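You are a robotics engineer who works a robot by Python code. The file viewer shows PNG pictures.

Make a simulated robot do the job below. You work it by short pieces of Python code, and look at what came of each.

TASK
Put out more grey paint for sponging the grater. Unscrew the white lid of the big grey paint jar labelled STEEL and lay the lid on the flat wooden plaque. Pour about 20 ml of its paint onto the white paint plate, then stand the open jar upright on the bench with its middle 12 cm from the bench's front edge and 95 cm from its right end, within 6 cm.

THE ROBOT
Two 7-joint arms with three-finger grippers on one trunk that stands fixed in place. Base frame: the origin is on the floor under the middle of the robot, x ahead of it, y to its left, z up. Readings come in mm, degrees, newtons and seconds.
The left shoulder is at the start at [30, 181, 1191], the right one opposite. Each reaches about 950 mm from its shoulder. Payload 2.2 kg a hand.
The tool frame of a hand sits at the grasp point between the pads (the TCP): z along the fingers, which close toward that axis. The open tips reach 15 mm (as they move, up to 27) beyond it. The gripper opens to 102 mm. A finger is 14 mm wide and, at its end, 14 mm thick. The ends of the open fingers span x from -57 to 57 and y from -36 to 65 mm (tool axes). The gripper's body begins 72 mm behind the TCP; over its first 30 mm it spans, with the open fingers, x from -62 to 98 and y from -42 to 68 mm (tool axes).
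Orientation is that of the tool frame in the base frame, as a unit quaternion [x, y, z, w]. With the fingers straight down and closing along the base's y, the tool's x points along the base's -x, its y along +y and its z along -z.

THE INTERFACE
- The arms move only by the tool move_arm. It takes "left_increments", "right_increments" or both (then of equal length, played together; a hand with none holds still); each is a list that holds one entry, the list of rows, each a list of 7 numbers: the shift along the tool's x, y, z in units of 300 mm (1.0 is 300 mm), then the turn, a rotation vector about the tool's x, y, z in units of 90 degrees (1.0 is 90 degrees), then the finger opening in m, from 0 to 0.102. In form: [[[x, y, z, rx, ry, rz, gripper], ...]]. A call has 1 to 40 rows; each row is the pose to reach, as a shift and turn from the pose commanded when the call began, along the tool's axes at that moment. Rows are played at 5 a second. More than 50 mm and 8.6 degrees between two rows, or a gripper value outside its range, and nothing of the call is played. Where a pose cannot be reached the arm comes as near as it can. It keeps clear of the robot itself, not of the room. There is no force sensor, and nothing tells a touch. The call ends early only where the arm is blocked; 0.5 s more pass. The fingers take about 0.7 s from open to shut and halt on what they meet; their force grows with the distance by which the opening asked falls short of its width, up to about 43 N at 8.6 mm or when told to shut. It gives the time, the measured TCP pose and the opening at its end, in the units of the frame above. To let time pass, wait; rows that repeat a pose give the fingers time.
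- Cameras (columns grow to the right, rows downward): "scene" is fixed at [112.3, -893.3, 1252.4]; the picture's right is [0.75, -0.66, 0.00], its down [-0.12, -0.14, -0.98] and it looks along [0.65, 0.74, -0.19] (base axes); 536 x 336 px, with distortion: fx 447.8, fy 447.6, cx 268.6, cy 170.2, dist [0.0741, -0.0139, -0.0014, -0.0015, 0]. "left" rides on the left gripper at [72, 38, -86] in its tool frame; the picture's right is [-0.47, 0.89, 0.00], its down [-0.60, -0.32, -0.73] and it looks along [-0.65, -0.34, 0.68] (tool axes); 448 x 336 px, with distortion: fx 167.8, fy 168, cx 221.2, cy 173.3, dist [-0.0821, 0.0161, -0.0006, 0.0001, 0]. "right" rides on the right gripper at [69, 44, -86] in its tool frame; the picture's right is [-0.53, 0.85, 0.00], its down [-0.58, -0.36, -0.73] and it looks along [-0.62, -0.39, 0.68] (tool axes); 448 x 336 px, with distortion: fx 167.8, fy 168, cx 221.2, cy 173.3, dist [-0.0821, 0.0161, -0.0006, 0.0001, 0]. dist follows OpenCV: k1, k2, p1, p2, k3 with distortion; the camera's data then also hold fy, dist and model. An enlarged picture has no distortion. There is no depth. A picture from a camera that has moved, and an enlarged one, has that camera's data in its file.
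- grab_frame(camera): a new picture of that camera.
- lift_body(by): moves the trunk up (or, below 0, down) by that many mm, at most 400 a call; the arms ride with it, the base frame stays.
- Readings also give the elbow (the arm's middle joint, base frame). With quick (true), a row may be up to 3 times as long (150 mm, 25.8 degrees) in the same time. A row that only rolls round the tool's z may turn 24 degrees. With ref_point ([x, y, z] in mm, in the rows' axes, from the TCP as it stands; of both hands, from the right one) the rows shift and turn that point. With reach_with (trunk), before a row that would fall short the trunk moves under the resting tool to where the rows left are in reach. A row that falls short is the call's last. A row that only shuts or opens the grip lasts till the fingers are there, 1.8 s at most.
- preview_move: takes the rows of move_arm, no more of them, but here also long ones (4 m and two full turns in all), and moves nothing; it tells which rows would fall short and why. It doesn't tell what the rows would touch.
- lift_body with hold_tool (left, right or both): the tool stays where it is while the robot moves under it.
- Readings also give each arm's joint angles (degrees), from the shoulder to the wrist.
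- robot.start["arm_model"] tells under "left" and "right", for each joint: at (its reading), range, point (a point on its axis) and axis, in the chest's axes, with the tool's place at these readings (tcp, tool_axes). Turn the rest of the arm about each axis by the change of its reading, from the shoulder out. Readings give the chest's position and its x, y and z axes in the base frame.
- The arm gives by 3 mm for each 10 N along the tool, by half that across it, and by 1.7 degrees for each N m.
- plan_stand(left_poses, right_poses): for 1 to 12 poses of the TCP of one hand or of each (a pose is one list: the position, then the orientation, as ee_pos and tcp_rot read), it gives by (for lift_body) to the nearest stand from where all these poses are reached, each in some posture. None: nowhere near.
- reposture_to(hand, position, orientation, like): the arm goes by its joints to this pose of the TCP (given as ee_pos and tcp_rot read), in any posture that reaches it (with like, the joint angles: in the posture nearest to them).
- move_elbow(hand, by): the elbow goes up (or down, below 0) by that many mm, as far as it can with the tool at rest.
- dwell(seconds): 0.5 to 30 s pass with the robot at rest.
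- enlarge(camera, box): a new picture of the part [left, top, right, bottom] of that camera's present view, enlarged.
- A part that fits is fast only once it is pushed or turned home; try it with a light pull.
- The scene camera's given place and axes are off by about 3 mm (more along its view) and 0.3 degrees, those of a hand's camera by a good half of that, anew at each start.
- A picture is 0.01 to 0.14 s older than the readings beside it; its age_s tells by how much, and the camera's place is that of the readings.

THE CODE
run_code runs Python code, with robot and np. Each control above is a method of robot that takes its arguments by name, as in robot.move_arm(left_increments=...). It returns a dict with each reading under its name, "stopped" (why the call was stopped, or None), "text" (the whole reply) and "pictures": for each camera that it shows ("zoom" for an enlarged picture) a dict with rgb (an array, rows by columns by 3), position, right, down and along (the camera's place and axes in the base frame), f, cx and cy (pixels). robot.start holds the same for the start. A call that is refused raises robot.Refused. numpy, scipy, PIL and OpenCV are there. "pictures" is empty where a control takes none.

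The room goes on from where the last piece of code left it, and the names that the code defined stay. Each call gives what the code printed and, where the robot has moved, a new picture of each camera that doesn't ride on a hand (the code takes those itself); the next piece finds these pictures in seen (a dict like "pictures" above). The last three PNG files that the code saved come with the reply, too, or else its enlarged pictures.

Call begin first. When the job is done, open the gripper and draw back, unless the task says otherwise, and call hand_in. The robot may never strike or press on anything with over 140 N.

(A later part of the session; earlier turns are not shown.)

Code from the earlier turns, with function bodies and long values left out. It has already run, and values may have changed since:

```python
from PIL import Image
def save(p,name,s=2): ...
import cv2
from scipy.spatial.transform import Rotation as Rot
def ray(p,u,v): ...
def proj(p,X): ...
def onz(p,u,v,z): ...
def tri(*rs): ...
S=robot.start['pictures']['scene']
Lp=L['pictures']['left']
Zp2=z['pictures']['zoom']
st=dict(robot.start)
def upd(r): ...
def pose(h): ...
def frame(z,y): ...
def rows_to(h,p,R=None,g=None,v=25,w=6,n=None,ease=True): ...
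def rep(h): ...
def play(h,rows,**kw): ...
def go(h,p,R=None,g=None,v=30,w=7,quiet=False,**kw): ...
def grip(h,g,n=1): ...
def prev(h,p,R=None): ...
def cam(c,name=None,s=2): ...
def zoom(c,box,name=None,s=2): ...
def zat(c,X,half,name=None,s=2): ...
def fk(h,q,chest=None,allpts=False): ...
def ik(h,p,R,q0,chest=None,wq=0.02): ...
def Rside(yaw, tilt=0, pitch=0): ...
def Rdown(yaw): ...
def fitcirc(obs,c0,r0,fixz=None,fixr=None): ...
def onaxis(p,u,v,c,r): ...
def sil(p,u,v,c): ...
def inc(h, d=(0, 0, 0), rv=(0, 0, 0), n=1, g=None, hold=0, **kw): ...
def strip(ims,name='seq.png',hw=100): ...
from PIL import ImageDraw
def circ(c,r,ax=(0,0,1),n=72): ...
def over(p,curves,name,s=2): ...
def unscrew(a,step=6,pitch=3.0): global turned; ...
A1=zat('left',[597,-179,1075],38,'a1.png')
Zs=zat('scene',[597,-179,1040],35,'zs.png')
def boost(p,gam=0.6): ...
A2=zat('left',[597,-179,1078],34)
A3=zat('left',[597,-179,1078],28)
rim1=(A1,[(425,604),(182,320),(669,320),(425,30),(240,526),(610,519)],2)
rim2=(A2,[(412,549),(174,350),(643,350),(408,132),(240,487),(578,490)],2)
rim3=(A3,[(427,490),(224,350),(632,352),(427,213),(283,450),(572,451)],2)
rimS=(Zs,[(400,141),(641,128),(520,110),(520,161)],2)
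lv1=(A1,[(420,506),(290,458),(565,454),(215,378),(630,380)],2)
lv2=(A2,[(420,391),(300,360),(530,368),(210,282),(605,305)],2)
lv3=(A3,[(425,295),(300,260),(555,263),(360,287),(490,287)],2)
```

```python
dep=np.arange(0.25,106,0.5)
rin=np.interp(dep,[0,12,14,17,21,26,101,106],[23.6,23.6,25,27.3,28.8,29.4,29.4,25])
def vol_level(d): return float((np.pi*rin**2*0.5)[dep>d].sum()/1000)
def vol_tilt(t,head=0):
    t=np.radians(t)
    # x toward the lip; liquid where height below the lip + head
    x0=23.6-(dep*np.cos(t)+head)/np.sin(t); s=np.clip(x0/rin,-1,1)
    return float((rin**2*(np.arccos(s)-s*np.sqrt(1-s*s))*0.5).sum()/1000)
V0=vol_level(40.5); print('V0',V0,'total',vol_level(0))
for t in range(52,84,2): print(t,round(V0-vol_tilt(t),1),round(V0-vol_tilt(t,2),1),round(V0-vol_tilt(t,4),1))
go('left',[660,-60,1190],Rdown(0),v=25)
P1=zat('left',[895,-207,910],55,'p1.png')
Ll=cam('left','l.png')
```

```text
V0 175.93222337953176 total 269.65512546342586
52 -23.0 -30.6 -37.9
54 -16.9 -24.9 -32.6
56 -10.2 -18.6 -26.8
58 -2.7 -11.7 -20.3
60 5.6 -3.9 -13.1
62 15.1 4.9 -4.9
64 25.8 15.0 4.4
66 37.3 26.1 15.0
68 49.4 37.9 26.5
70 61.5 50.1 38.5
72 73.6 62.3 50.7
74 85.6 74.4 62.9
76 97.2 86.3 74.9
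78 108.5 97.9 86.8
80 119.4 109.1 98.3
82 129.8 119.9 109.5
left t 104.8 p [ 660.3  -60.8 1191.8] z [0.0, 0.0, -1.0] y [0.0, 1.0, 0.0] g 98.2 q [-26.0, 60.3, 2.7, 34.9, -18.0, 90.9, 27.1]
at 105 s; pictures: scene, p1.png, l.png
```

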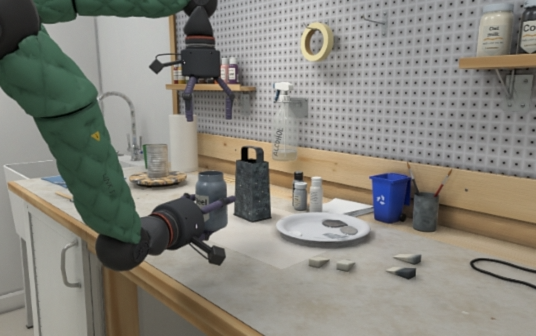

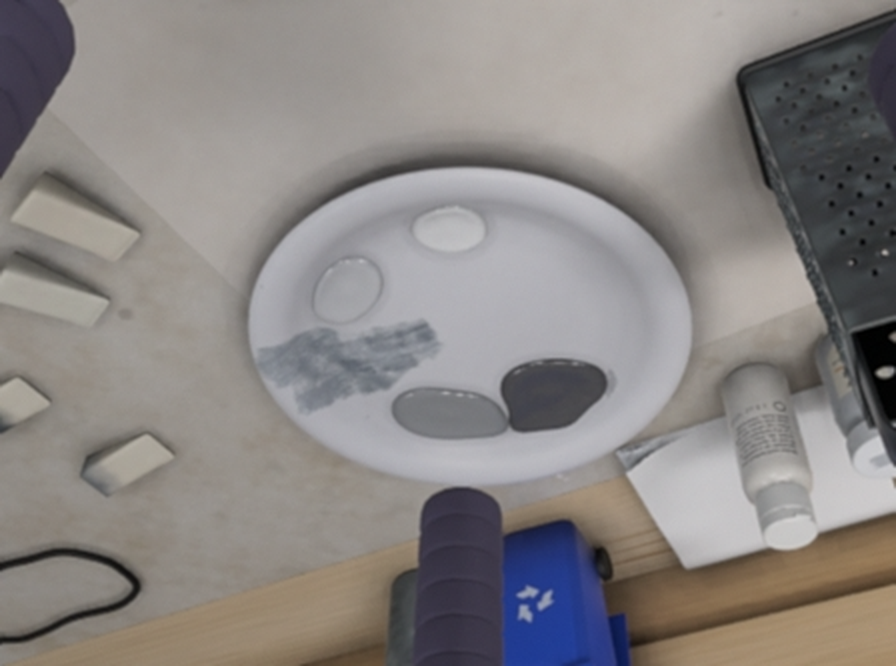

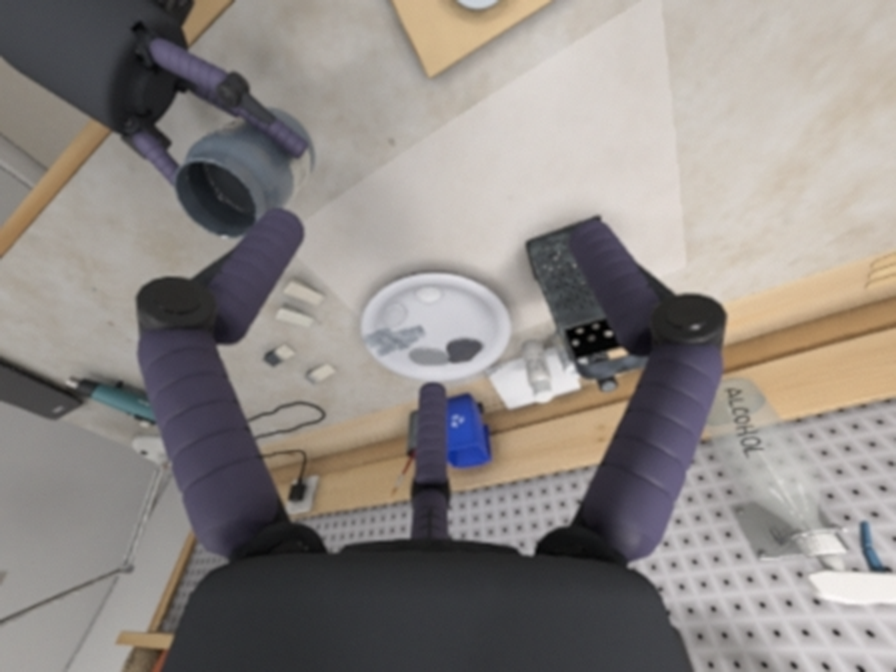

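```python
pl1=(P1,[(249,322),(692,325),(470,167),(470,484),(320,206),(630,212),(312,437),(632,436)],2)
pl2=(Zp2,[(60,312),(997,345),(520,180),(560,473),(250,203),(800,217),(250,432),(850,441)],2)
print(fitcirc([pl1,pl2],[895,-207,918],113))
for n,uv in dict(white=(449,229),clear=(348,289),grey=(450,412),dark=(554,394),free=(545,300),free2=(510,305),floorL=(638,320),floorN=(470,203)).items(): print(n,onz(P1,uv[0]/2,uv[1]/2,904))
for uv in [(738,72),(770,187)]: print('grater',onz(P1,uv[0]/2,uv[1]/2,902))
for uv in [(527,241),(600,216)]: print('grater',onz(Ll,uv[0]/2,uv[1]/2,902))
for uv in [(75,215),(50,290),(128,463),(10,405)]: print('sponge',onz(P1,uv[0]/2,uv[1]/2,908))
print('white bottle',onz(P1,755/2,385/2,900))
print('grater top',tri(ray(S,505/2,293/2),ray(Lp,487/2,478/2)))
```

```text
(array([ 901.8, -198.7,  917.3,  113.1]), array([-0.5, -0.6, -0.5, -0.2,  0.2,  1.2,  0.7, -0.1, -0.2, -0.2,  0.7,
        0.6, -0.6,  0.5,  0.1, -0.3]))
white [ 836.6  -175.54  904.  ]
clear [ 846.06 -238.89  904.  ]
grey [ 951.2  -239.22  904.  ]
dark [ 964.9  -180.27  904.  ]
free [ 898.59 -154.57  904.  ]
free2 [ 893.42 -171.83  904.  ]
floorL [ 933.51 -117.9   904.  ]
floorN [ 827.94 -159.56  904.  ]
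grater [822.19 -29.89 902.  ]
grater [885.09 -34.24 902.  ]
grater [821.52 -28.07 902.  ]
grater [828.76  60.   902.  ]
sponge [ 746.65 -323.02  908.  ]
sponge [ 775.23 -367.9   908.  ]
sponge [ 898.16 -430.04  908.  ]
sponge [ 827.84 -452.04  908.  ]
white bottle [1014.41  -79.15  900.  ]
grater top (array([ 856.5,   11.6, 1093.1]), [0.1, 0.1])
at 105 s; pictures: none, as the robot has not moved
```

```python
RIM=np.array([0,-72.5,0.])   # mouth centre in right tool axes
pr,Rr=pose('right'); print('mouth in tool',Rr.inv().apply(np.array([595.5,-182,1082.5])-pr))
def Rpour(yaw,pitch,tilt):
    # roll such that jar axis is `tilt` from vertical
    c=np.cos(np.radians(tilt))/np.cos(np.radians(pitch)); return Rside(yaw,np.degrees(np.arccos(np.clip(c,-1,1))),pitch)
def lip_off(R):
    a=R.apply([0,-1,0]); dn=np.array([0,0,-1.]); dn=dn-a*(dn@a); dn/=np.linalg.norm(dn)
    return R.apply(RIM)+24.8*dn
for dz in (0,-100):
  ch=np.array(st['chest position'])+[0,0,dz]
  for yaw,pitch in [(5,0),(10,0),(15,0),(5,10),(10,10),(15,10),(10,15)]:
    R=Rpour(yaw,pitch,68); p=np.array([886,-170,995])-lip_off(R)
    q,e=ik('right',p,R,[15,60,15,55,-30,-45,-140],ch); print(dz,yaw,pitch,p.round(),q,e)
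```

```text
mouth in tool [  2.5  -72.99  -1.38]
0 5 0 [ 893. -246.  991.] [  13.2   70.9   14.3   46.4  -26.9  -43.  -158.2] 0.0
0 10 0 [ 899. -245.  991.] [  14.5   73.9   11.    43.6  -37.9  -41.3 -149. ] 0.0
0 15 0 [ 906. -244.  991.] [  15.7   78.3    6.4   40.1  -49.7  -40.5 -138.5] 0.0
0 5 10 [ 887. -247.  991.] [  12.1   64.8   15.1   51.2  -25.1  -32.3 -159. ] 0.0
0 10 10 [ 894. -246.  991.] [  13.4   67.8   11.6   49.   -39.1  -30.9 -147.5] 0.0
0 15 10 [ 900. -245.  991.] [  14.6   72.     6.7   46.5  -54.1  -30.8 -134.6] 0.0
0 10 15 [ 891. -246.  991.] [  12.8   65.9   10.9   50.9  -40.9  -25.1 -145. ] 0.0
-100 5 0 [ 893. -246.  991.] [  10.3   57.8   15.6   54.8  -24.2  -39.1 -159.2] 0.0
-100 10 0 [ 899. -245.  991.] [  11.6   60.4   12.9   52.3  -35.9  -37.7 -149.3] 0.0
-100 15 0 [ 906. -244.  991.] [  12.9   64.1    9.    49.5  -48.2  -37.3 -138.3] 0.0
-100 5 10 [ 887. -247.  991.] [   9.1   53.4   15.2   57.8  -22.8  -27.  -159.5] 0.0
-100 10 10 [ 894. -246.  991.] [  10.5   56.4   11.6   56.   -39.1  -26.  -145.5] 0.0
-100 15 10 [ 900. -245.  991.] [  11.8   60.6    6.4   54.3  -55.9  -26.6 -130.7] 0.0
-100 10 15 [ 891. -246.  991.] [   9.9   55.6    9.6   57.5  -42.9  -19.8 -141. ] 0.0
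at 105 s; pictures: none, as the robot has not moved
```

```python
RIM=np.array([1.0,-73,-0.5])
go('right',[750,-225,1020],Rside(12),v=15)
go('right',[890,-225,1020],Rside(10,0,8),v=15)
def look_pose(C,T,off=20):
    # left hand pose such that its camera sits at C and T appears `off` degrees from tool z, between the two near fingers
    C=np.array(C,float);d=np.array(T,float)-C; az=np.degrees(np.arctan2(d[1],d[0])); el=np.degrees(np.arctan2(np.hypot(d[0],d[1]),-d[2]))
    R=Rot.from_euler('z',az,degrees=True)*Rot.from_euler('y',-(el-off),degrees=True)*Rdown(27.8)
    return C-R.apply([72,38,-86]),R
p,R=look_pose([680,-30,1170],[886,-170,985]); print(p,ik('left',p,R,st['left_joint angles']))
prev('left',p,R)
```

```text
right t 108.6 p [ 750.5 -224.9 1020.6] z [0.979, 0.205, 0.0] y [-0.0, 0.004, -1.0] g 66.8 q [16.1, 27.1, 65.2, 49.9, -34.8, -53.5, -88.9]
right t 112.2 p [ 890.4 -225.2 1020.7] z [0.976, 0.172, -0.135] y [-0.132, -0.028, -0.991] g 66.8 q [11.1, 54.4, 39.0, 30.7, -39.1, -28.8, -78.3]
[ 775.35  -94.84 1143.01] (array([-20.7,  56.3,  13. ,  39.1, -12.4,  46.6,  15.9]), 0.0)
every row is in reach
at 112 s; pictures: scene
```

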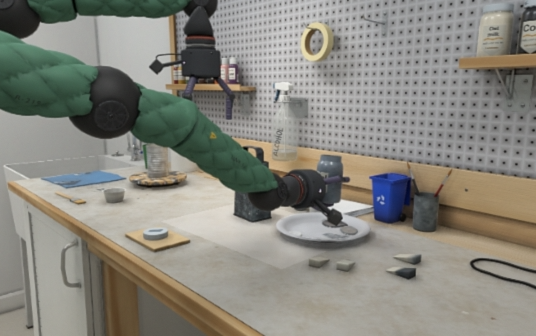

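```python
go('left',p,R,v=20)
YAW,PIT=10,8
def pour_pose(t,lip):
    R=Rpour(YAW,PIT,t); return np.array(lip,float)-lip_off(R),R
def jar_state():
    p,R=pose('right'); a=R.apply([0,-1,0]); return round(float(np.degrees(np.arccos(a[2]))),2),(p+lip_off(R)).round(1)
pp,RR=pour_pose(45,[886,-172,1040]); print(pp)
go('right',pp,RR,v=10,w=3); print(jar_state())
Ll=cam('left','l.png')
B=zat('left',[886,-175,985],60,'b.png')
```

```text
left t 114.7 p [ 772.8  -95.5 1142.2] z [0.457, -0.314, -0.832] y [0.179, 0.949, -0.259] g 98.2 q [-20.8, 53.8, 13.7, 42.4, -12.7, 44.7, 16.3]
[ 888.59 -240.34 1005.15]
right t 119.6 p [ 889.  -240.1 1005.1] z [0.975, 0.172, -0.142] y [0.02, -0.703, -0.711] g 66.8 q [12.7, 55.2, 45.3, 20.3, -46.0, -26.9, -115.5]
(44.7, array([ 886.7, -171.9, 1040.3]))
at 120 s; pictures: scene, l.png, b.png
```

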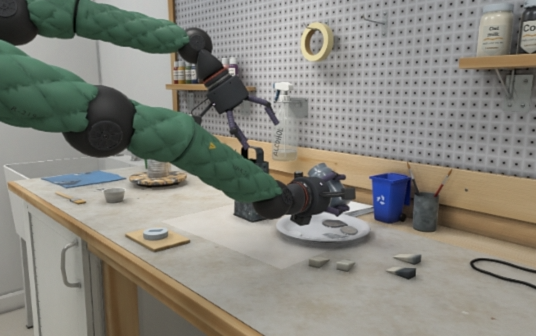

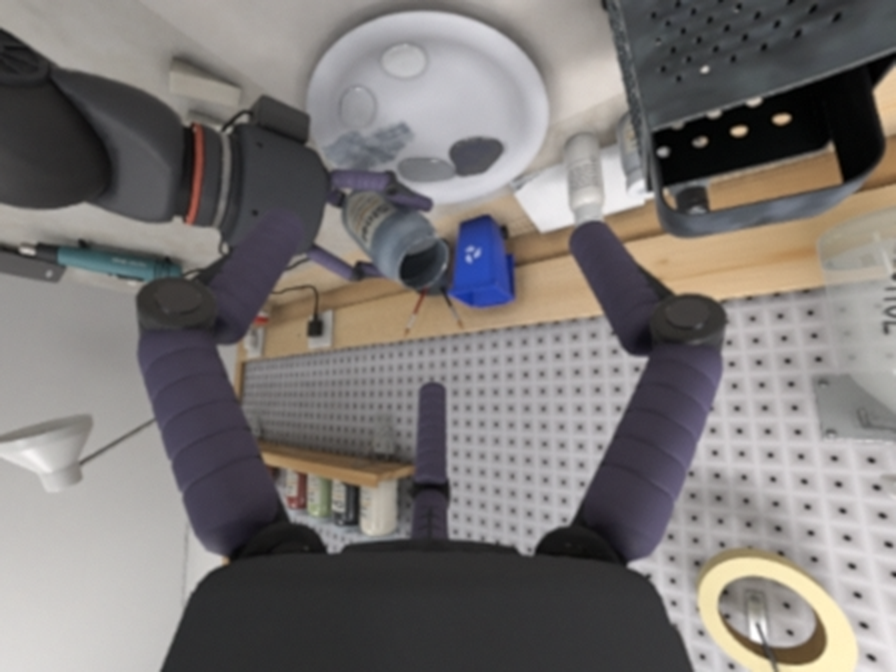

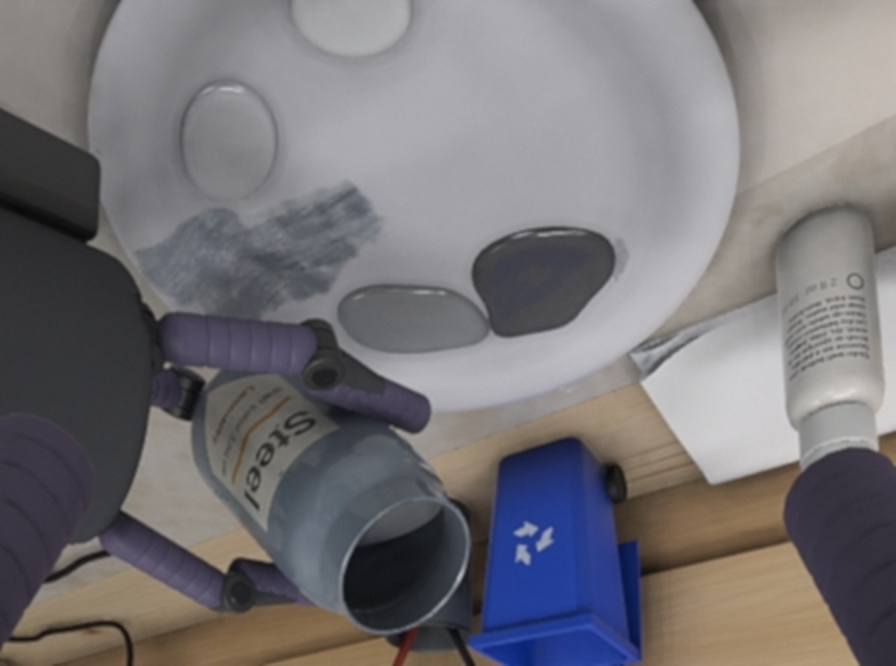

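```python
R54=Rpour(YAW,PIT,53); Rm=Rpour(YAW,PIT,63)
pp=np.array([886,-170,0])-lip_off(Rm); pp[2]=992; print(pp)
go('right',pp,R54,v=6,w=2); print(jar_state())
def roll(a,n=None,hold=0):
    n=n or max(1,int(np.ceil(abs(a)/1.0)))
    rows=[[0,0,0,0,0,-a*t/90,0.0] for t in np.arange(1,n+1)/n]; rows+=[rows[-1]]*hold
    play('right',rows)
def shot():
    p=cam('left'); u,v=proj(p,np.array([880,-175,965.]))[0]
    z=zoom('left',[u-72,v-54,u+72,v+54]); return z
def sheet(zs,labels,name='seq.png',crop=(90,0,360,336),s=1.5):
    W=int((crop[2]-crop[0])*s);H=int((crop[3]-crop[1])*s); cols=min(4,len(zs)); rows=(len(zs)+cols-1)//cols
    im=Image.new('RGB',(W*cols,H*rows))
    for i,(z,l) in enumerate(zip(zs,labels)):
        a=Image.fromarray(z['rgb']).crop(crop).rotate(180).resize((W,H),Image.LANCZOS); ImageDraw.Draw(a).text((4,4),l,fill='yellow'); im.paste(a,((i%cols)*W,(i//cols)*H))
    im.save(name)
zs=[];lb=[]
def log():
    zs.append(shot()); lb.append(f"t={st['t']} tilt={jar_state()[0]}"); print(lb[-1],jar_state()[1])
upd(robot.dwell(seconds=1.5)); log()
for a in (2,1.5):
    roll(a); upd(robot.dwell(seconds=1.5)); log()
sheet(zs,lb)
M=zat('left',jar_state()[1]+[0,-10,10],28,'m.png')
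```

```text
[ 894.12 -245.38  992.  ]
right t 121.6 p [ 893.9 -246.   991.7] z [0.974, 0.172, -0.144] y [0.052, -0.798, -0.601] g 66.8 q [13.5, 59.1, 43.3, 17.4, -49.2, -26.6, -120.8]
(53.06, array([ 888.9, -173.6, 1016.6]))
t=123.1 tilt=53.07 [ 888.8 -173.6 1016.6]
t=125.6 tilt=55.33 [ 887.7 -172.3 1013.6]
t=127.8 tilt=56.44 [ 887.2 -172.5 1012.3]
at 128 s; pictures: scene, seq.png, m.png
```

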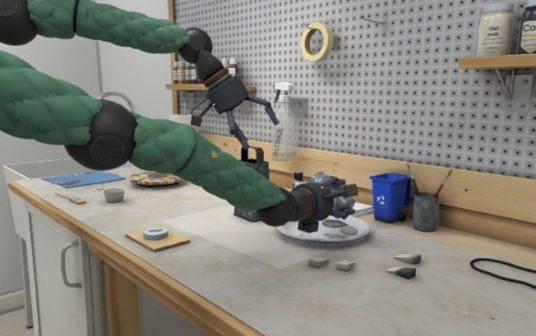

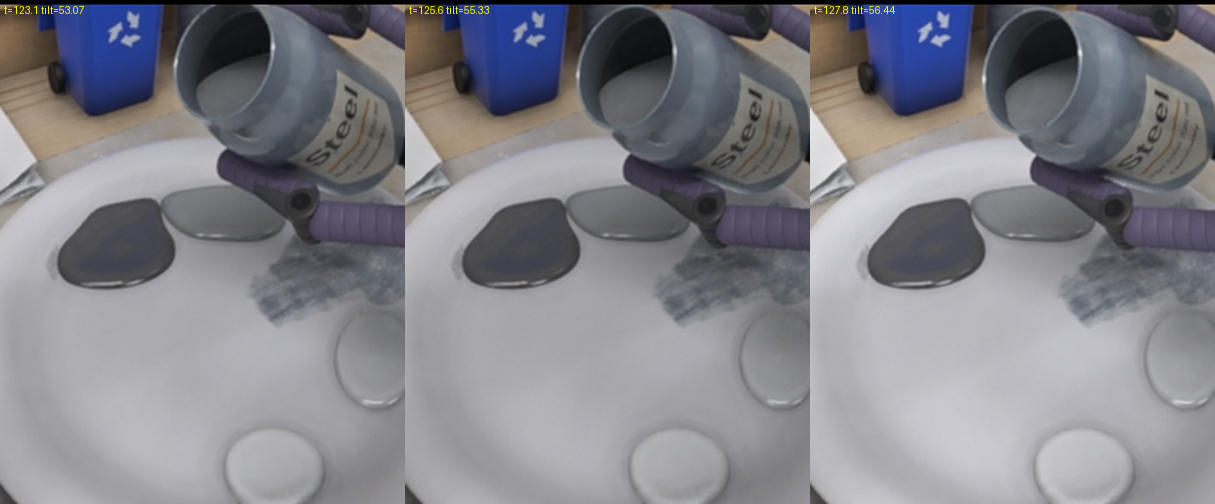

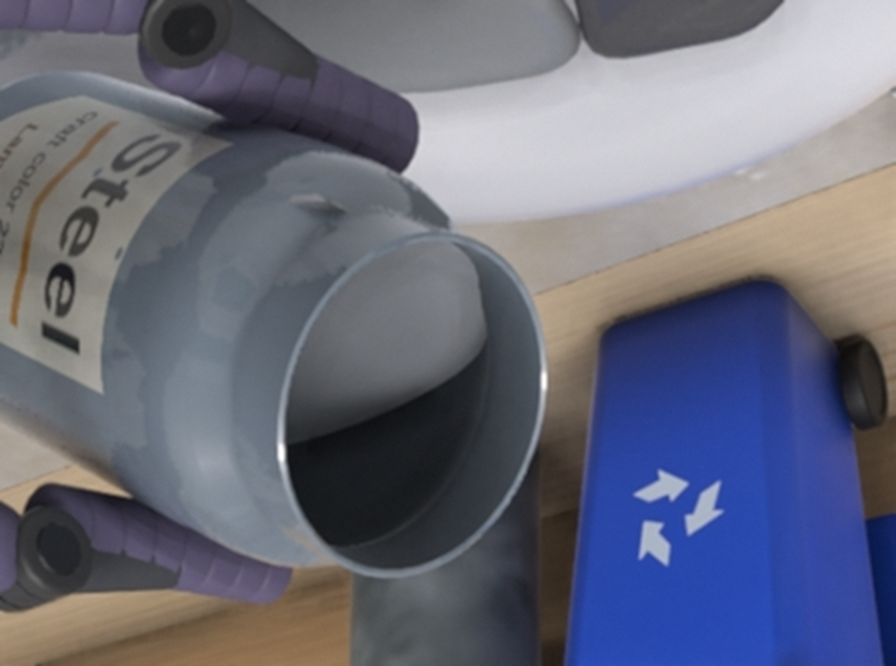

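```python
gx,gy=np.meshgrid(np.arange(800,1000,1.0),np.arange(-290,-90,1.0))
def topview(z,h=905):
    uv=proj(z,np.c_[gx.ravel(),gy.ravel(),np.full(gx.size,h)]).astype(np.float32)
    return cv2.remap(z['rgb'],uv[:,0].reshape(gx.shape),uv[:,1].reshape(gx.shape),cv2.INTER_LINEAR)
def shot():
    p=cam('left'); u,v=proj(p,np.array([880,-175,955.]))[0]
    return zoom('left',[u-88,v-66,u+88,v+66])
base=shot(); T0=topview(base).astype(float).mean(2)
near=((gx-887)**2+(gy+170)**2<50**2)
def area(z):
    T=topview(z).astype(float).mean(2); return int(((T<0.8*T0)&near).sum())
zs=[];lb=[]
def log():
    z=shot(); a=area(z); zs.append(z); lb.append(f"t={st['t']} tilt={jar_state()[0]} A={a}"); print(lb[-1],jar_state()[1]); return a
for i in range(4):
    roll(1); upd(robot.dwell(seconds=1.5))
    if log()>40: break
sheet(zs,lb)
M=zat('left',jar_state()[1]+[0,-10,0],28,'m.png')
```

```text
t=129.8 tilt=57.41 A=0 [ 886.8 -172.2 1011. ]
t=131.9 tilt=58.83 A=0 [ 887.2 -170.6 1010.1]
t=134.2 tilt=59.77 A=0 [ 887.5 -170.8 1008.7]
t=136.2 tilt=60.78 A=0 [ 886.2 -171.  1008.2]
at 136 s; pictures: scene, seq.png, m.png
```

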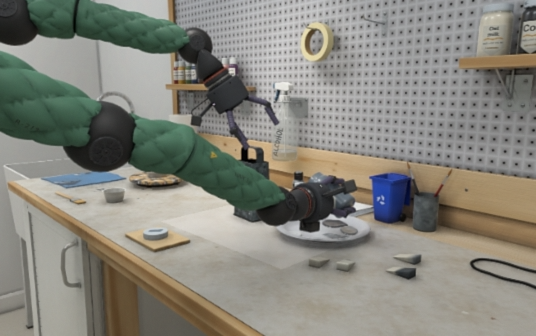

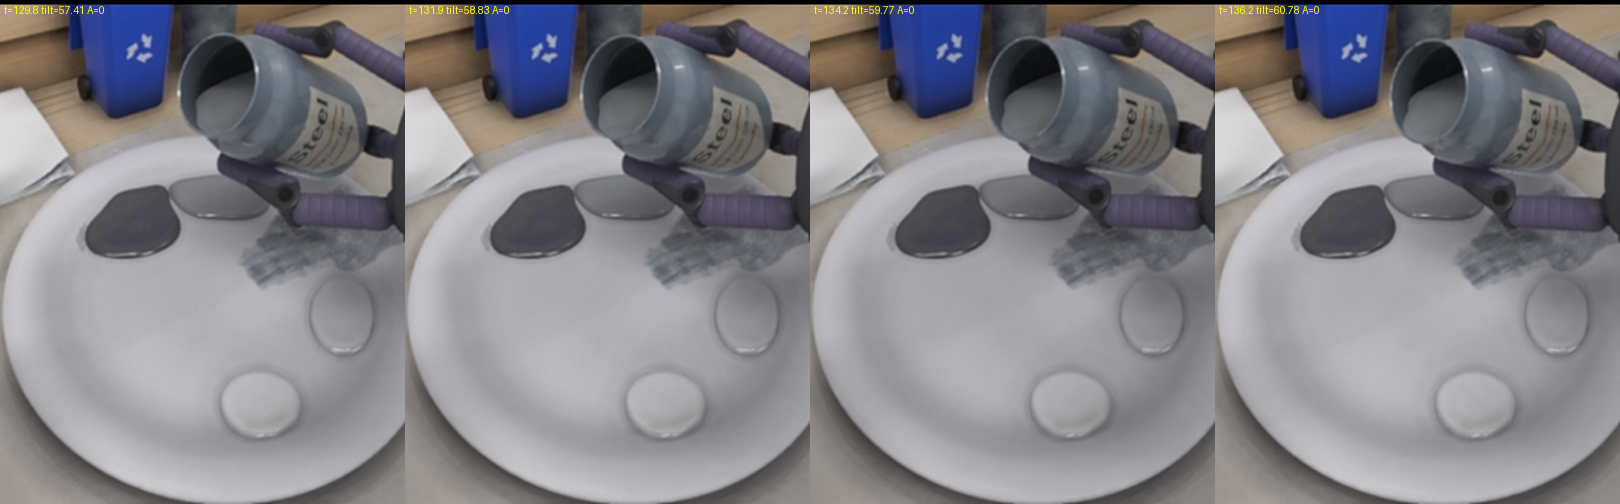

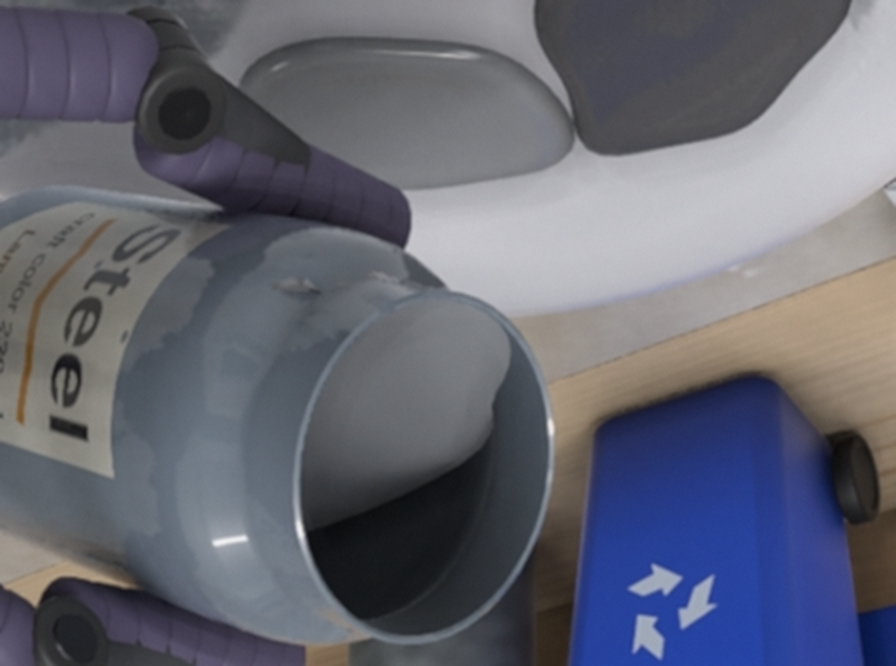

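```python
zs=[];lb=[]
for i in range(4):
    roll(1); upd(robot.dwell(seconds=1.5))
    if log()>25: break
sheet(zs,lb)
M=zat('left',jar_state()[1]+[0,-10,0],28,'m.png')
```

```text
t=138.4 tilt=61.75 A=0 [ 886.8 -170.7 1006.2]
t=140.7 tilt=62.34 A=0 [ 886.6 -170.5 1005.6]
t=142.9 tilt=63.45 A=0 [ 884.1 -170.1 1004.3]
t=145.2 tilt=64.56 A=546 [ 883.7 -170.6 1002.3]
at 146 s; pictures: scene, seq.png, m.png
```

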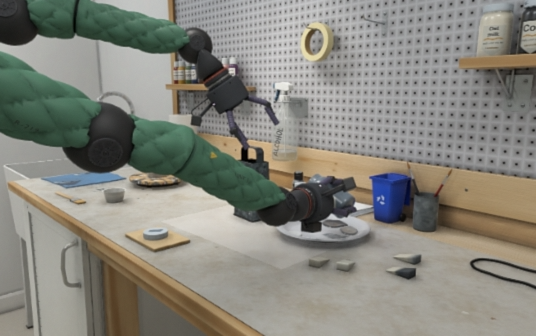

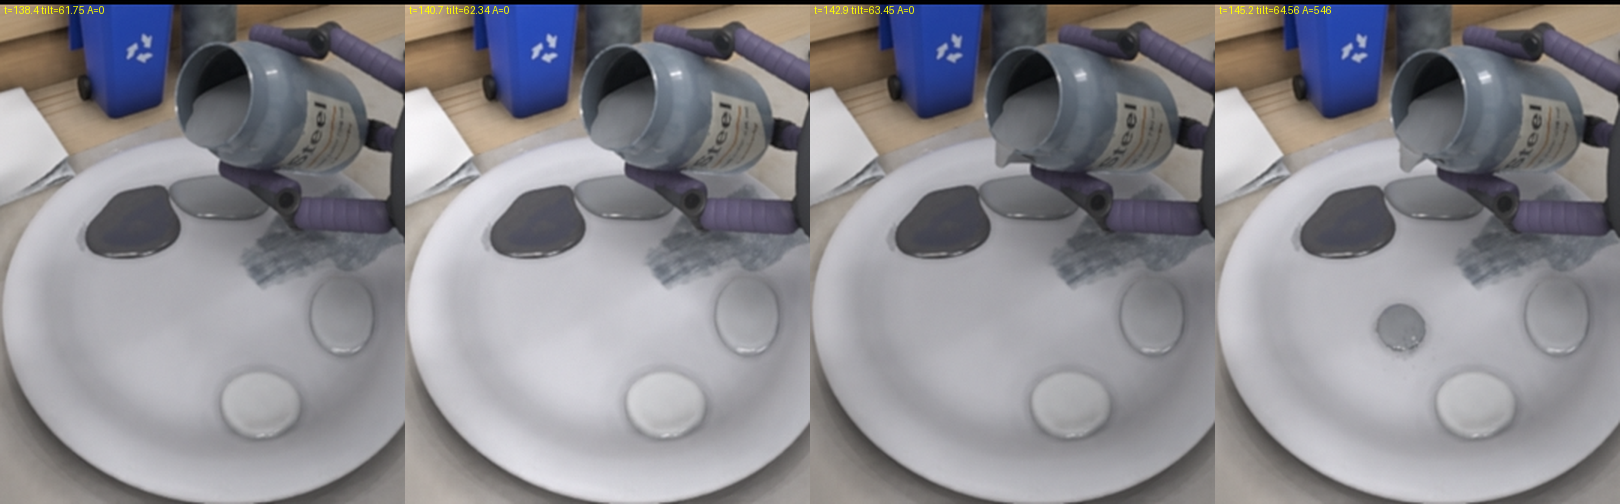

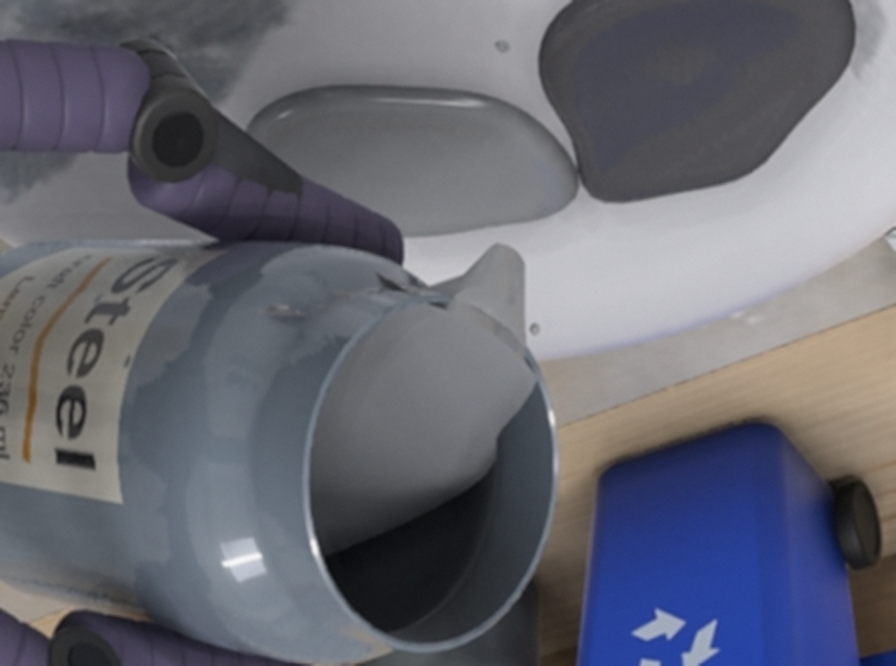

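```python
zs=[];lb=[]
for i in range(4):
    upd(robot.dwell(seconds=1.5))
    if log()>2200: break
sheet(zs,lb)
```

```text
t=149.6 tilt=64.56 A=931 [ 883.7 -170.6 1002.3]
t=151.2 tilt=64.56 A=1074 [ 883.7 -170.6 1002.3]
t=152.8 tilt=64.56 A=1132 [ 883.7 -170.6 1002.3]
t=154.3 tilt=64.56 A=1244 [ 883.7 -170.6 1002.3]
at 154 s; pictures: scene, seq.png
```

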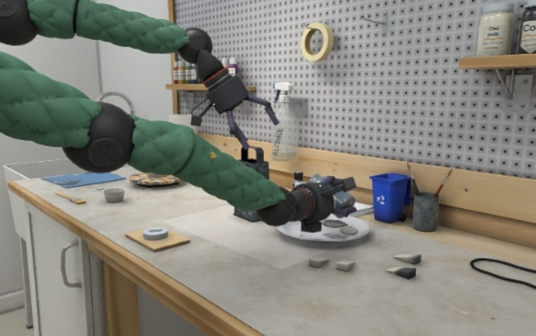

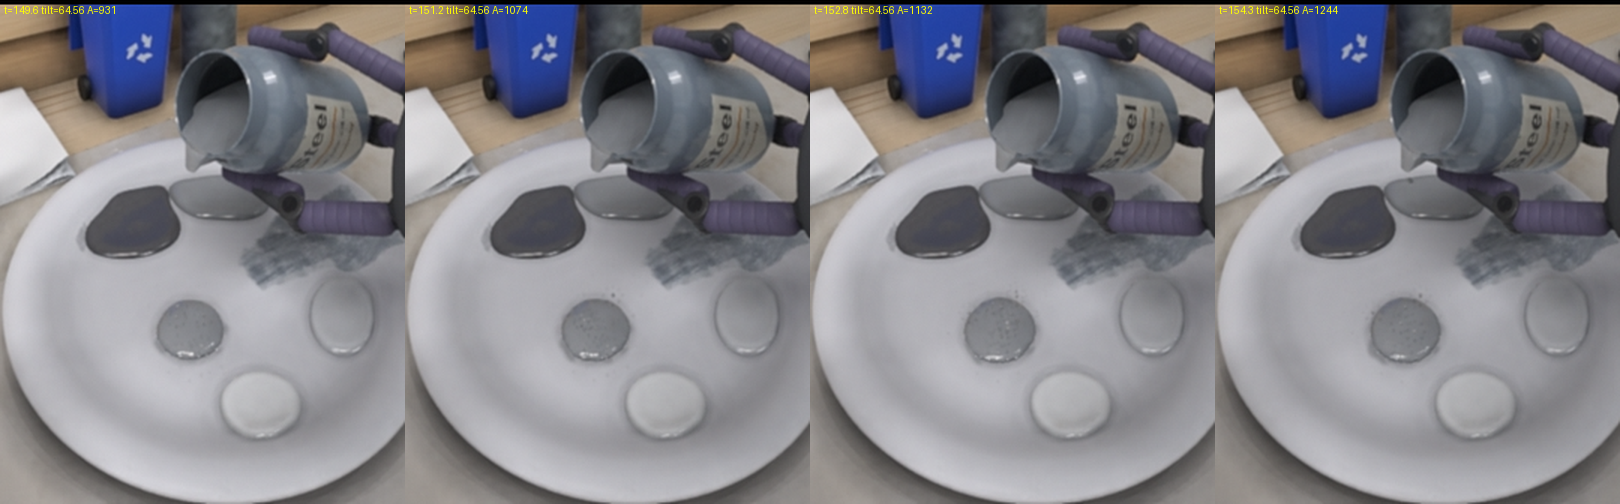

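```python
def puddle(z):
    T=topview(z).astype(float).mean(2); m=((T<0.82*T0)&near).astype(np.uint8)
    m=cv2.morphologyEx(m,cv2.MORPH_CLOSE,np.ones((5,5),np.uint8)); m=cv2.morphologyEx(m,cv2.MORPH_OPEN,np.ones((7,7),np.uint8))>0
    return int(m.sum()),round(float(gx[m].mean()),1),round(float(gy[m].mean()),1)
print(puddle(zs[-1]))
zs=[];lb=[]
inc('right',[8,2,0],n=4); roll(1.2)
for i in range(8):
    upd(robot.dwell(seconds=1.0))
    if log()>2300: break
print(puddle(zs[-1]))
roll(-10,n=3); upd(robot.dwell(seconds=2)); log(); print(puddle(zs[-1]))
sheet(zs[-8:],lb[-8:])
```

```text
(1335, 879.7, -168.5)
t=159.3 tilt=65.73 A=1667 [ 892.9 -167.9  999.7]
t=160.3 tilt=65.73 A=1752 [ 892.9 -167.9  999.7]
t=161.4 tilt=65.73 A=1871 [ 892.9 -167.9  999.7]
t=162.5 tilt=65.73 A=1870 [ 892.9 -167.9  999.7]
t=163.6 tilt=65.73 A=2052 [ 892.9 -167.9  999.7]
t=164.6 tilt=65.73 A=2192 [ 892.9 -167.9  999.7]
t=165.7 tilt=65.73 A=2194 [ 892.9 -167.9  999.7]
t=166.7 tilt=65.73 A=2033 [ 892.9 -167.9  999.8]
(2122, 883.5, -163.3)
t=169.9 tilt=56.14 A=1989 [ 895.5 -170.  1012.3]
(2073, 883.3, -163.4)
at 170 s; pictures: scene, seq.png
```

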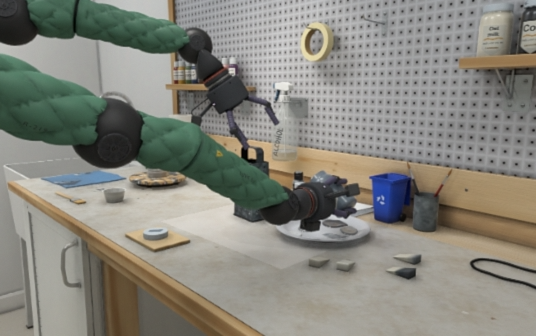

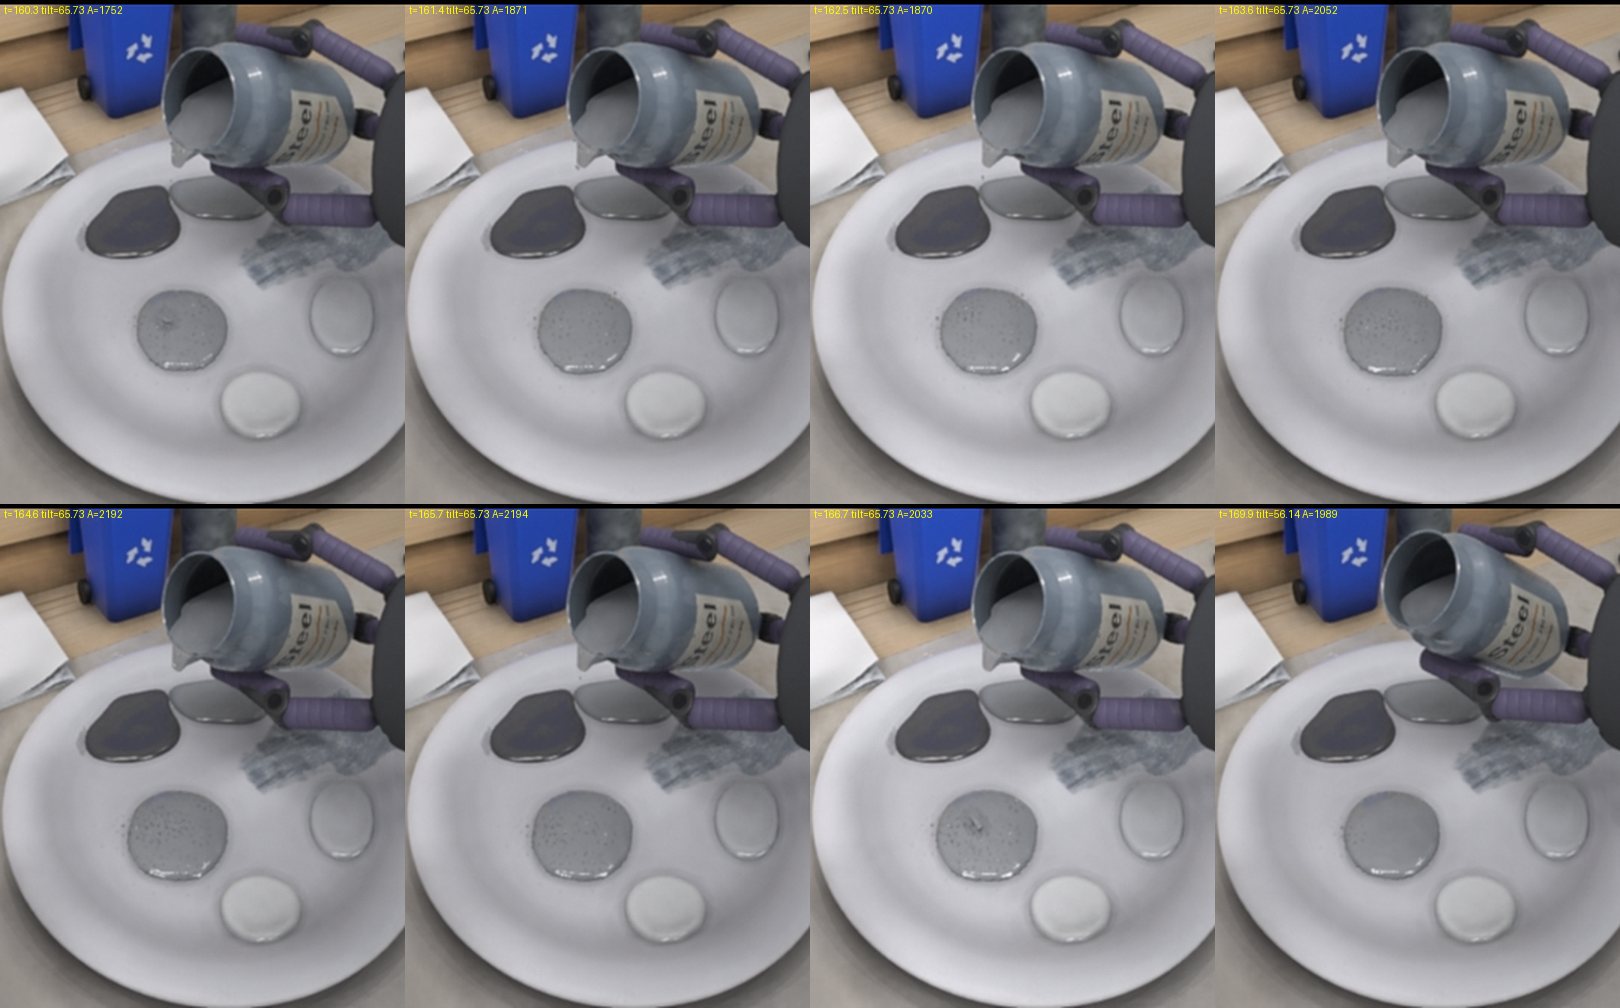

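```python
pL_obs,RL_obs=p,R
def to_measure():
    go('right',[892,-225,1020],Rside(10,0,8),v=10,w=5)
    upd(robot.dwell(seconds=2))
    z=shot()
    go('left',[600,-40,1190],Rdown(10),v=30)
    go('right',[750,-215,1018],Rside(14),v=18)
    go('right',[596,-179.2,1009.5],Rside(20.2),v=18)
    go('left',[530,-110,1160],Rdown(-20),v=25); upd(robot.dwell(seconds=1))
    B3=zat('left',[597,-179,1078],28)
    go('left',[585,-179,1145],Rdown(30),v=25); upd(robot.dwell(seconds=1))
    B2=zat('left',[597,-179,1078],34)
    rep('right')
    return z,B2,B3
zP1,B2,B3=to_measure()
print(puddle(zP1))
save(zP1,'p.png');save(boost(B2),'a2.png');save(boost(B3),'a3.png')
```

```text
right t 173.8 p [ 891.  -225.1 1020.5] z [0.976, 0.17, -0.136] y [-0.134, -0.024, -0.991] g 66.8 q [11.1, 55.3, 35.0, 35.0, -37.6, -29.6, -79.7]
left t 178.4 p [ 599.7  -39.6 1190.8] z [-0.008, -0.001, -1.0] y [-0.173, 0.985, 0.001] g 98.2 q [-26.7, 40.0, 14.4, 55.3, -18.0, 80.2, 41.5]
right t 181.4 p [ 750.  -214.4 1018.7] z [0.971, 0.238, -0.002] y [-0.002, -0.0, -1.0] g 66.8 q [15.8, 30.1, 58.4, 56.0, -35.9, -55.1, -89.6]
right t 185.0 p [ 596.8 -179.  1009.6] z [0.939, 0.345, -0.001] y [-0.003, 0.004, -1.0] g 66.8 q [20.9, 10.3, 72.1, 78.5, -43.2, -68.9, -95.8]
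left t 186.9 p [ 530.8 -110.1 1159.9] z [0.011, 0.002, -1.0] y [0.341, 0.94, 0.006] g 98.2 q [-34.6, 34.9, 20.2, 65.4, -17.8, 71.4, 22.0]
left t 190.6 p [ 584.7 -178.4 1144.9] z [-0.005, 0.003, -1.0] y [-0.5, 0.866, 0.005] g 98.2 q [-36.0, 56.4, 12.0, 42.6, -16.3, 81.6, 70.2]
right t 191.6 p [ 596.6 -179.9 1010.2] z [0.938, 0.346, -0.004] y [-0.006, 0.004, -1.0] g 66.8 q [20.9, 10.5, 72.1, 78.4, -43.1, -68.9, -95.8]
(2380, 882.5, -164.0)
at 192 s; pictures: scene, p.png, a2.png, a3.png
```

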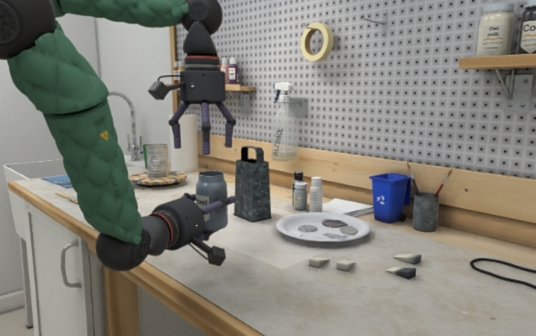

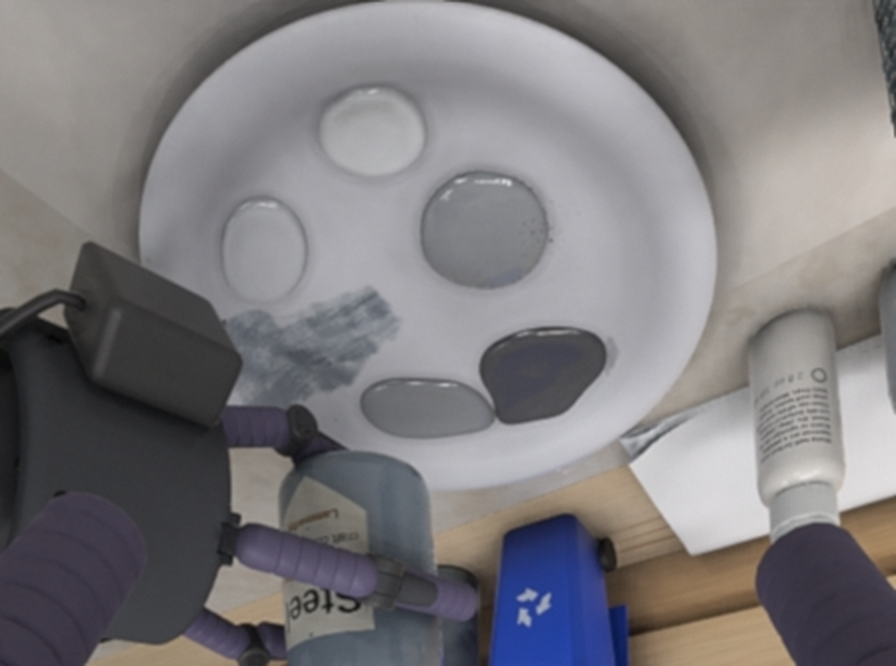

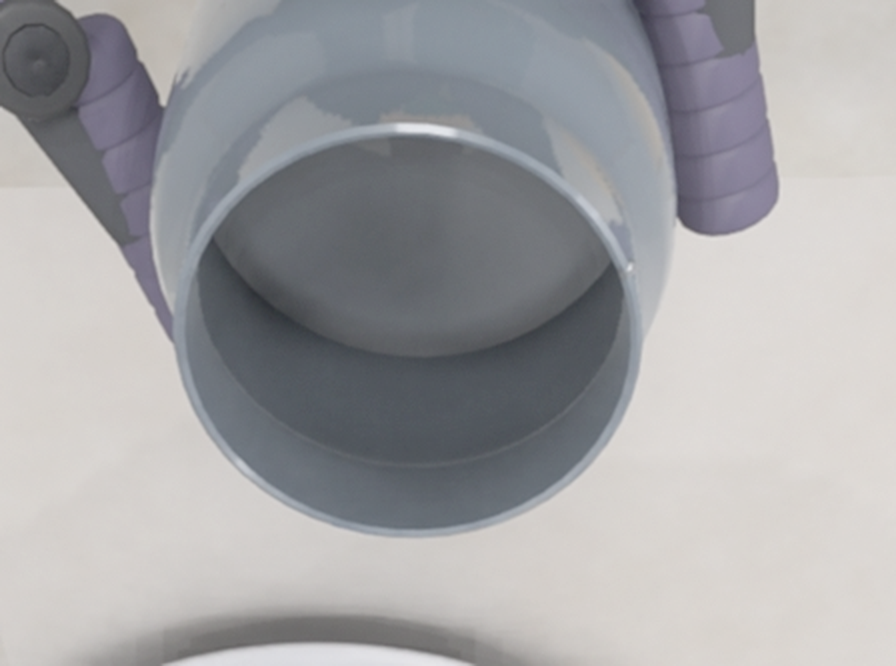

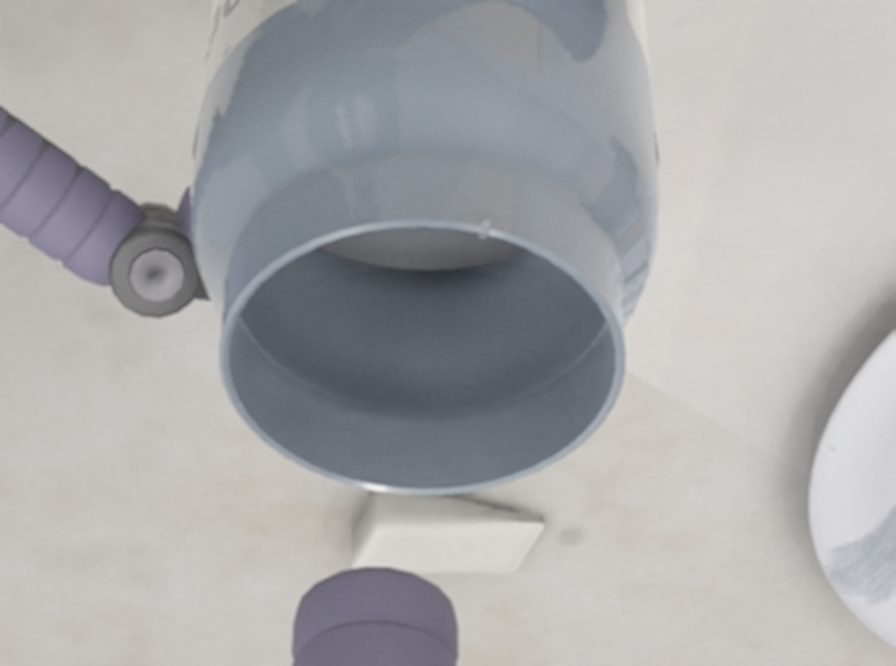

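```python
def depth(P,rimpts,lvpts,r_=29.4):
    x,res=fitcirc([(P,rimpts,2)],[597,-179,1083],25,fixr=24.8)
    zs_=[]
    for u,v in lvpts:
        o,d=ray(P,u/2,v/2); a=d[:2]@d[:2]; e=o[:2]-x[:2]; b=e@d[:2]; t=(-b+np.sqrt(b*b-a*(e@e-r_*r_)))/a; zs_.append(x[2]-(o+t*d)[2])
    print(x,res,np.round(zs_,1)); return zs_
depth(A2,rim2[1],lv2[1]); depth(A3,rim3[1],lv3[1])
depth(B2,[(412,538),(174,340),(643,340),(408,123),(240,477),(578,480)],[(420,357),(300,323),(530,334),(215,243),(608,268)])
depth(B3,[(422,494),(219,358),(626,360),(422,220),(278,456),(566,457)],[(425,270),(326,249),(520,253)])
# intensity profiles down the picture's middle, for exact edges
for nm,P,u in (('A2',A2,208),('B2',B2,208),('A3',A3,212),('B3',B3,211)):
    g=P['rgb'][:,u-4:u+5].astype(float).mean((1,2)); d=np.diff(g); idx=[i for i in range(1,len(d)-1) if abs(d[i])>3 and abs(d[i])>=abs(d[i-1]) and abs(d[i])>=abs(d[i+1])]
    print(nm,[(round(2*(i+0.5+0.5*(d[i-1]-d[i+1])/(d[i-1]-2*d[i]+d[i+1])),1),round(d[i])) for i in idx if 55<i<285])
for uv in [(421,232),(549,228),(484,171),(484,288)]: print(onz(zP1,uv[0]/2,uv[1]/2,905))
```

```text
[ 595.6 -183.7 1083.8   25. ] [-0.1 -0.1 -0.1  0.1  0.1  0.1] [40.2 40.9 39.  40.3 39.2]
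[ 594.4 -181.2 1082.9   25. ] [-0.1 -0.  -0.   0.   0.   0.1] [40.5 41.2 40.6 40.5 40.7]
[ 595.7 -183.8 1083.2   25. ] [-0.1 -0.2 -0.1  0.1  0.2  0.1] [45.8 46.8 44.6 47.1 44.3]
[ 595.3 -182.6 1082.6   25. ] [-0.2 -0.  -0.1  0.   0.1  0.2] [46.7 47.5 46.3]
A2 [(np.float64(122.8), 4), (np.float64(131.8), 51), (np.float64(141.4), -58), (np.float64(390.5), -10), (np.float64(474.5), 3), (np.float64(479.4), -4), (np.float64(540.3), 30), (np.float64(548.7), 30)]
B2 [(np.float64(114.5), 5), (np.float64(122.8), 58), (np.float64(132.2), -60), (np.float64(355.5), -7), (np.float64(462.3), 5), (np.float64(466.7), -4), (np.float64(528.8), 36), (np.float64(537.1), 30)]
A3 [(np.float64(212.5), 9), (np.float64(219.3), -22), (np.float64(293.2), -15), (np.float64(415.6), 4), (np.float64(484.3), 29), (np.float64(489.7), -27), (np.float64(495.2), 8), (np.float64(515.2), 7), (np.float64(521.0), 11), (np.float64(556.1), -24)]
B3 [(np.float64(219.1), 9), (np.float64(225.8), -23), (np.float64(268.8), -14), (np.float64(419.9), 4), (np.float64(487.6), 30), (np.float64(493.4), -18), (np.float64(498.9), 4), (np.float64(522.3), 10)]
[ 870.24 -182.68  905.  ]
[ 895.78 -141.96  905.  ]
[ 864.25 -150.63  905.  ]
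[ 904.37 -176.4   905.  ]
at 192 s; pictures: none, as the robot has not moved
```

```python
Zq=zat('scene',[890,-175,908],22,'q.png')
print(Zq['f'])
Zq2=zat('scene',[840,-200,908],50,'q2.png')
Zq3=zat('left',[885,-170,908],35,'q3.png')
```

```text
3382.7
at 192 s; pictures: q.png, q2.png, q3.png
```

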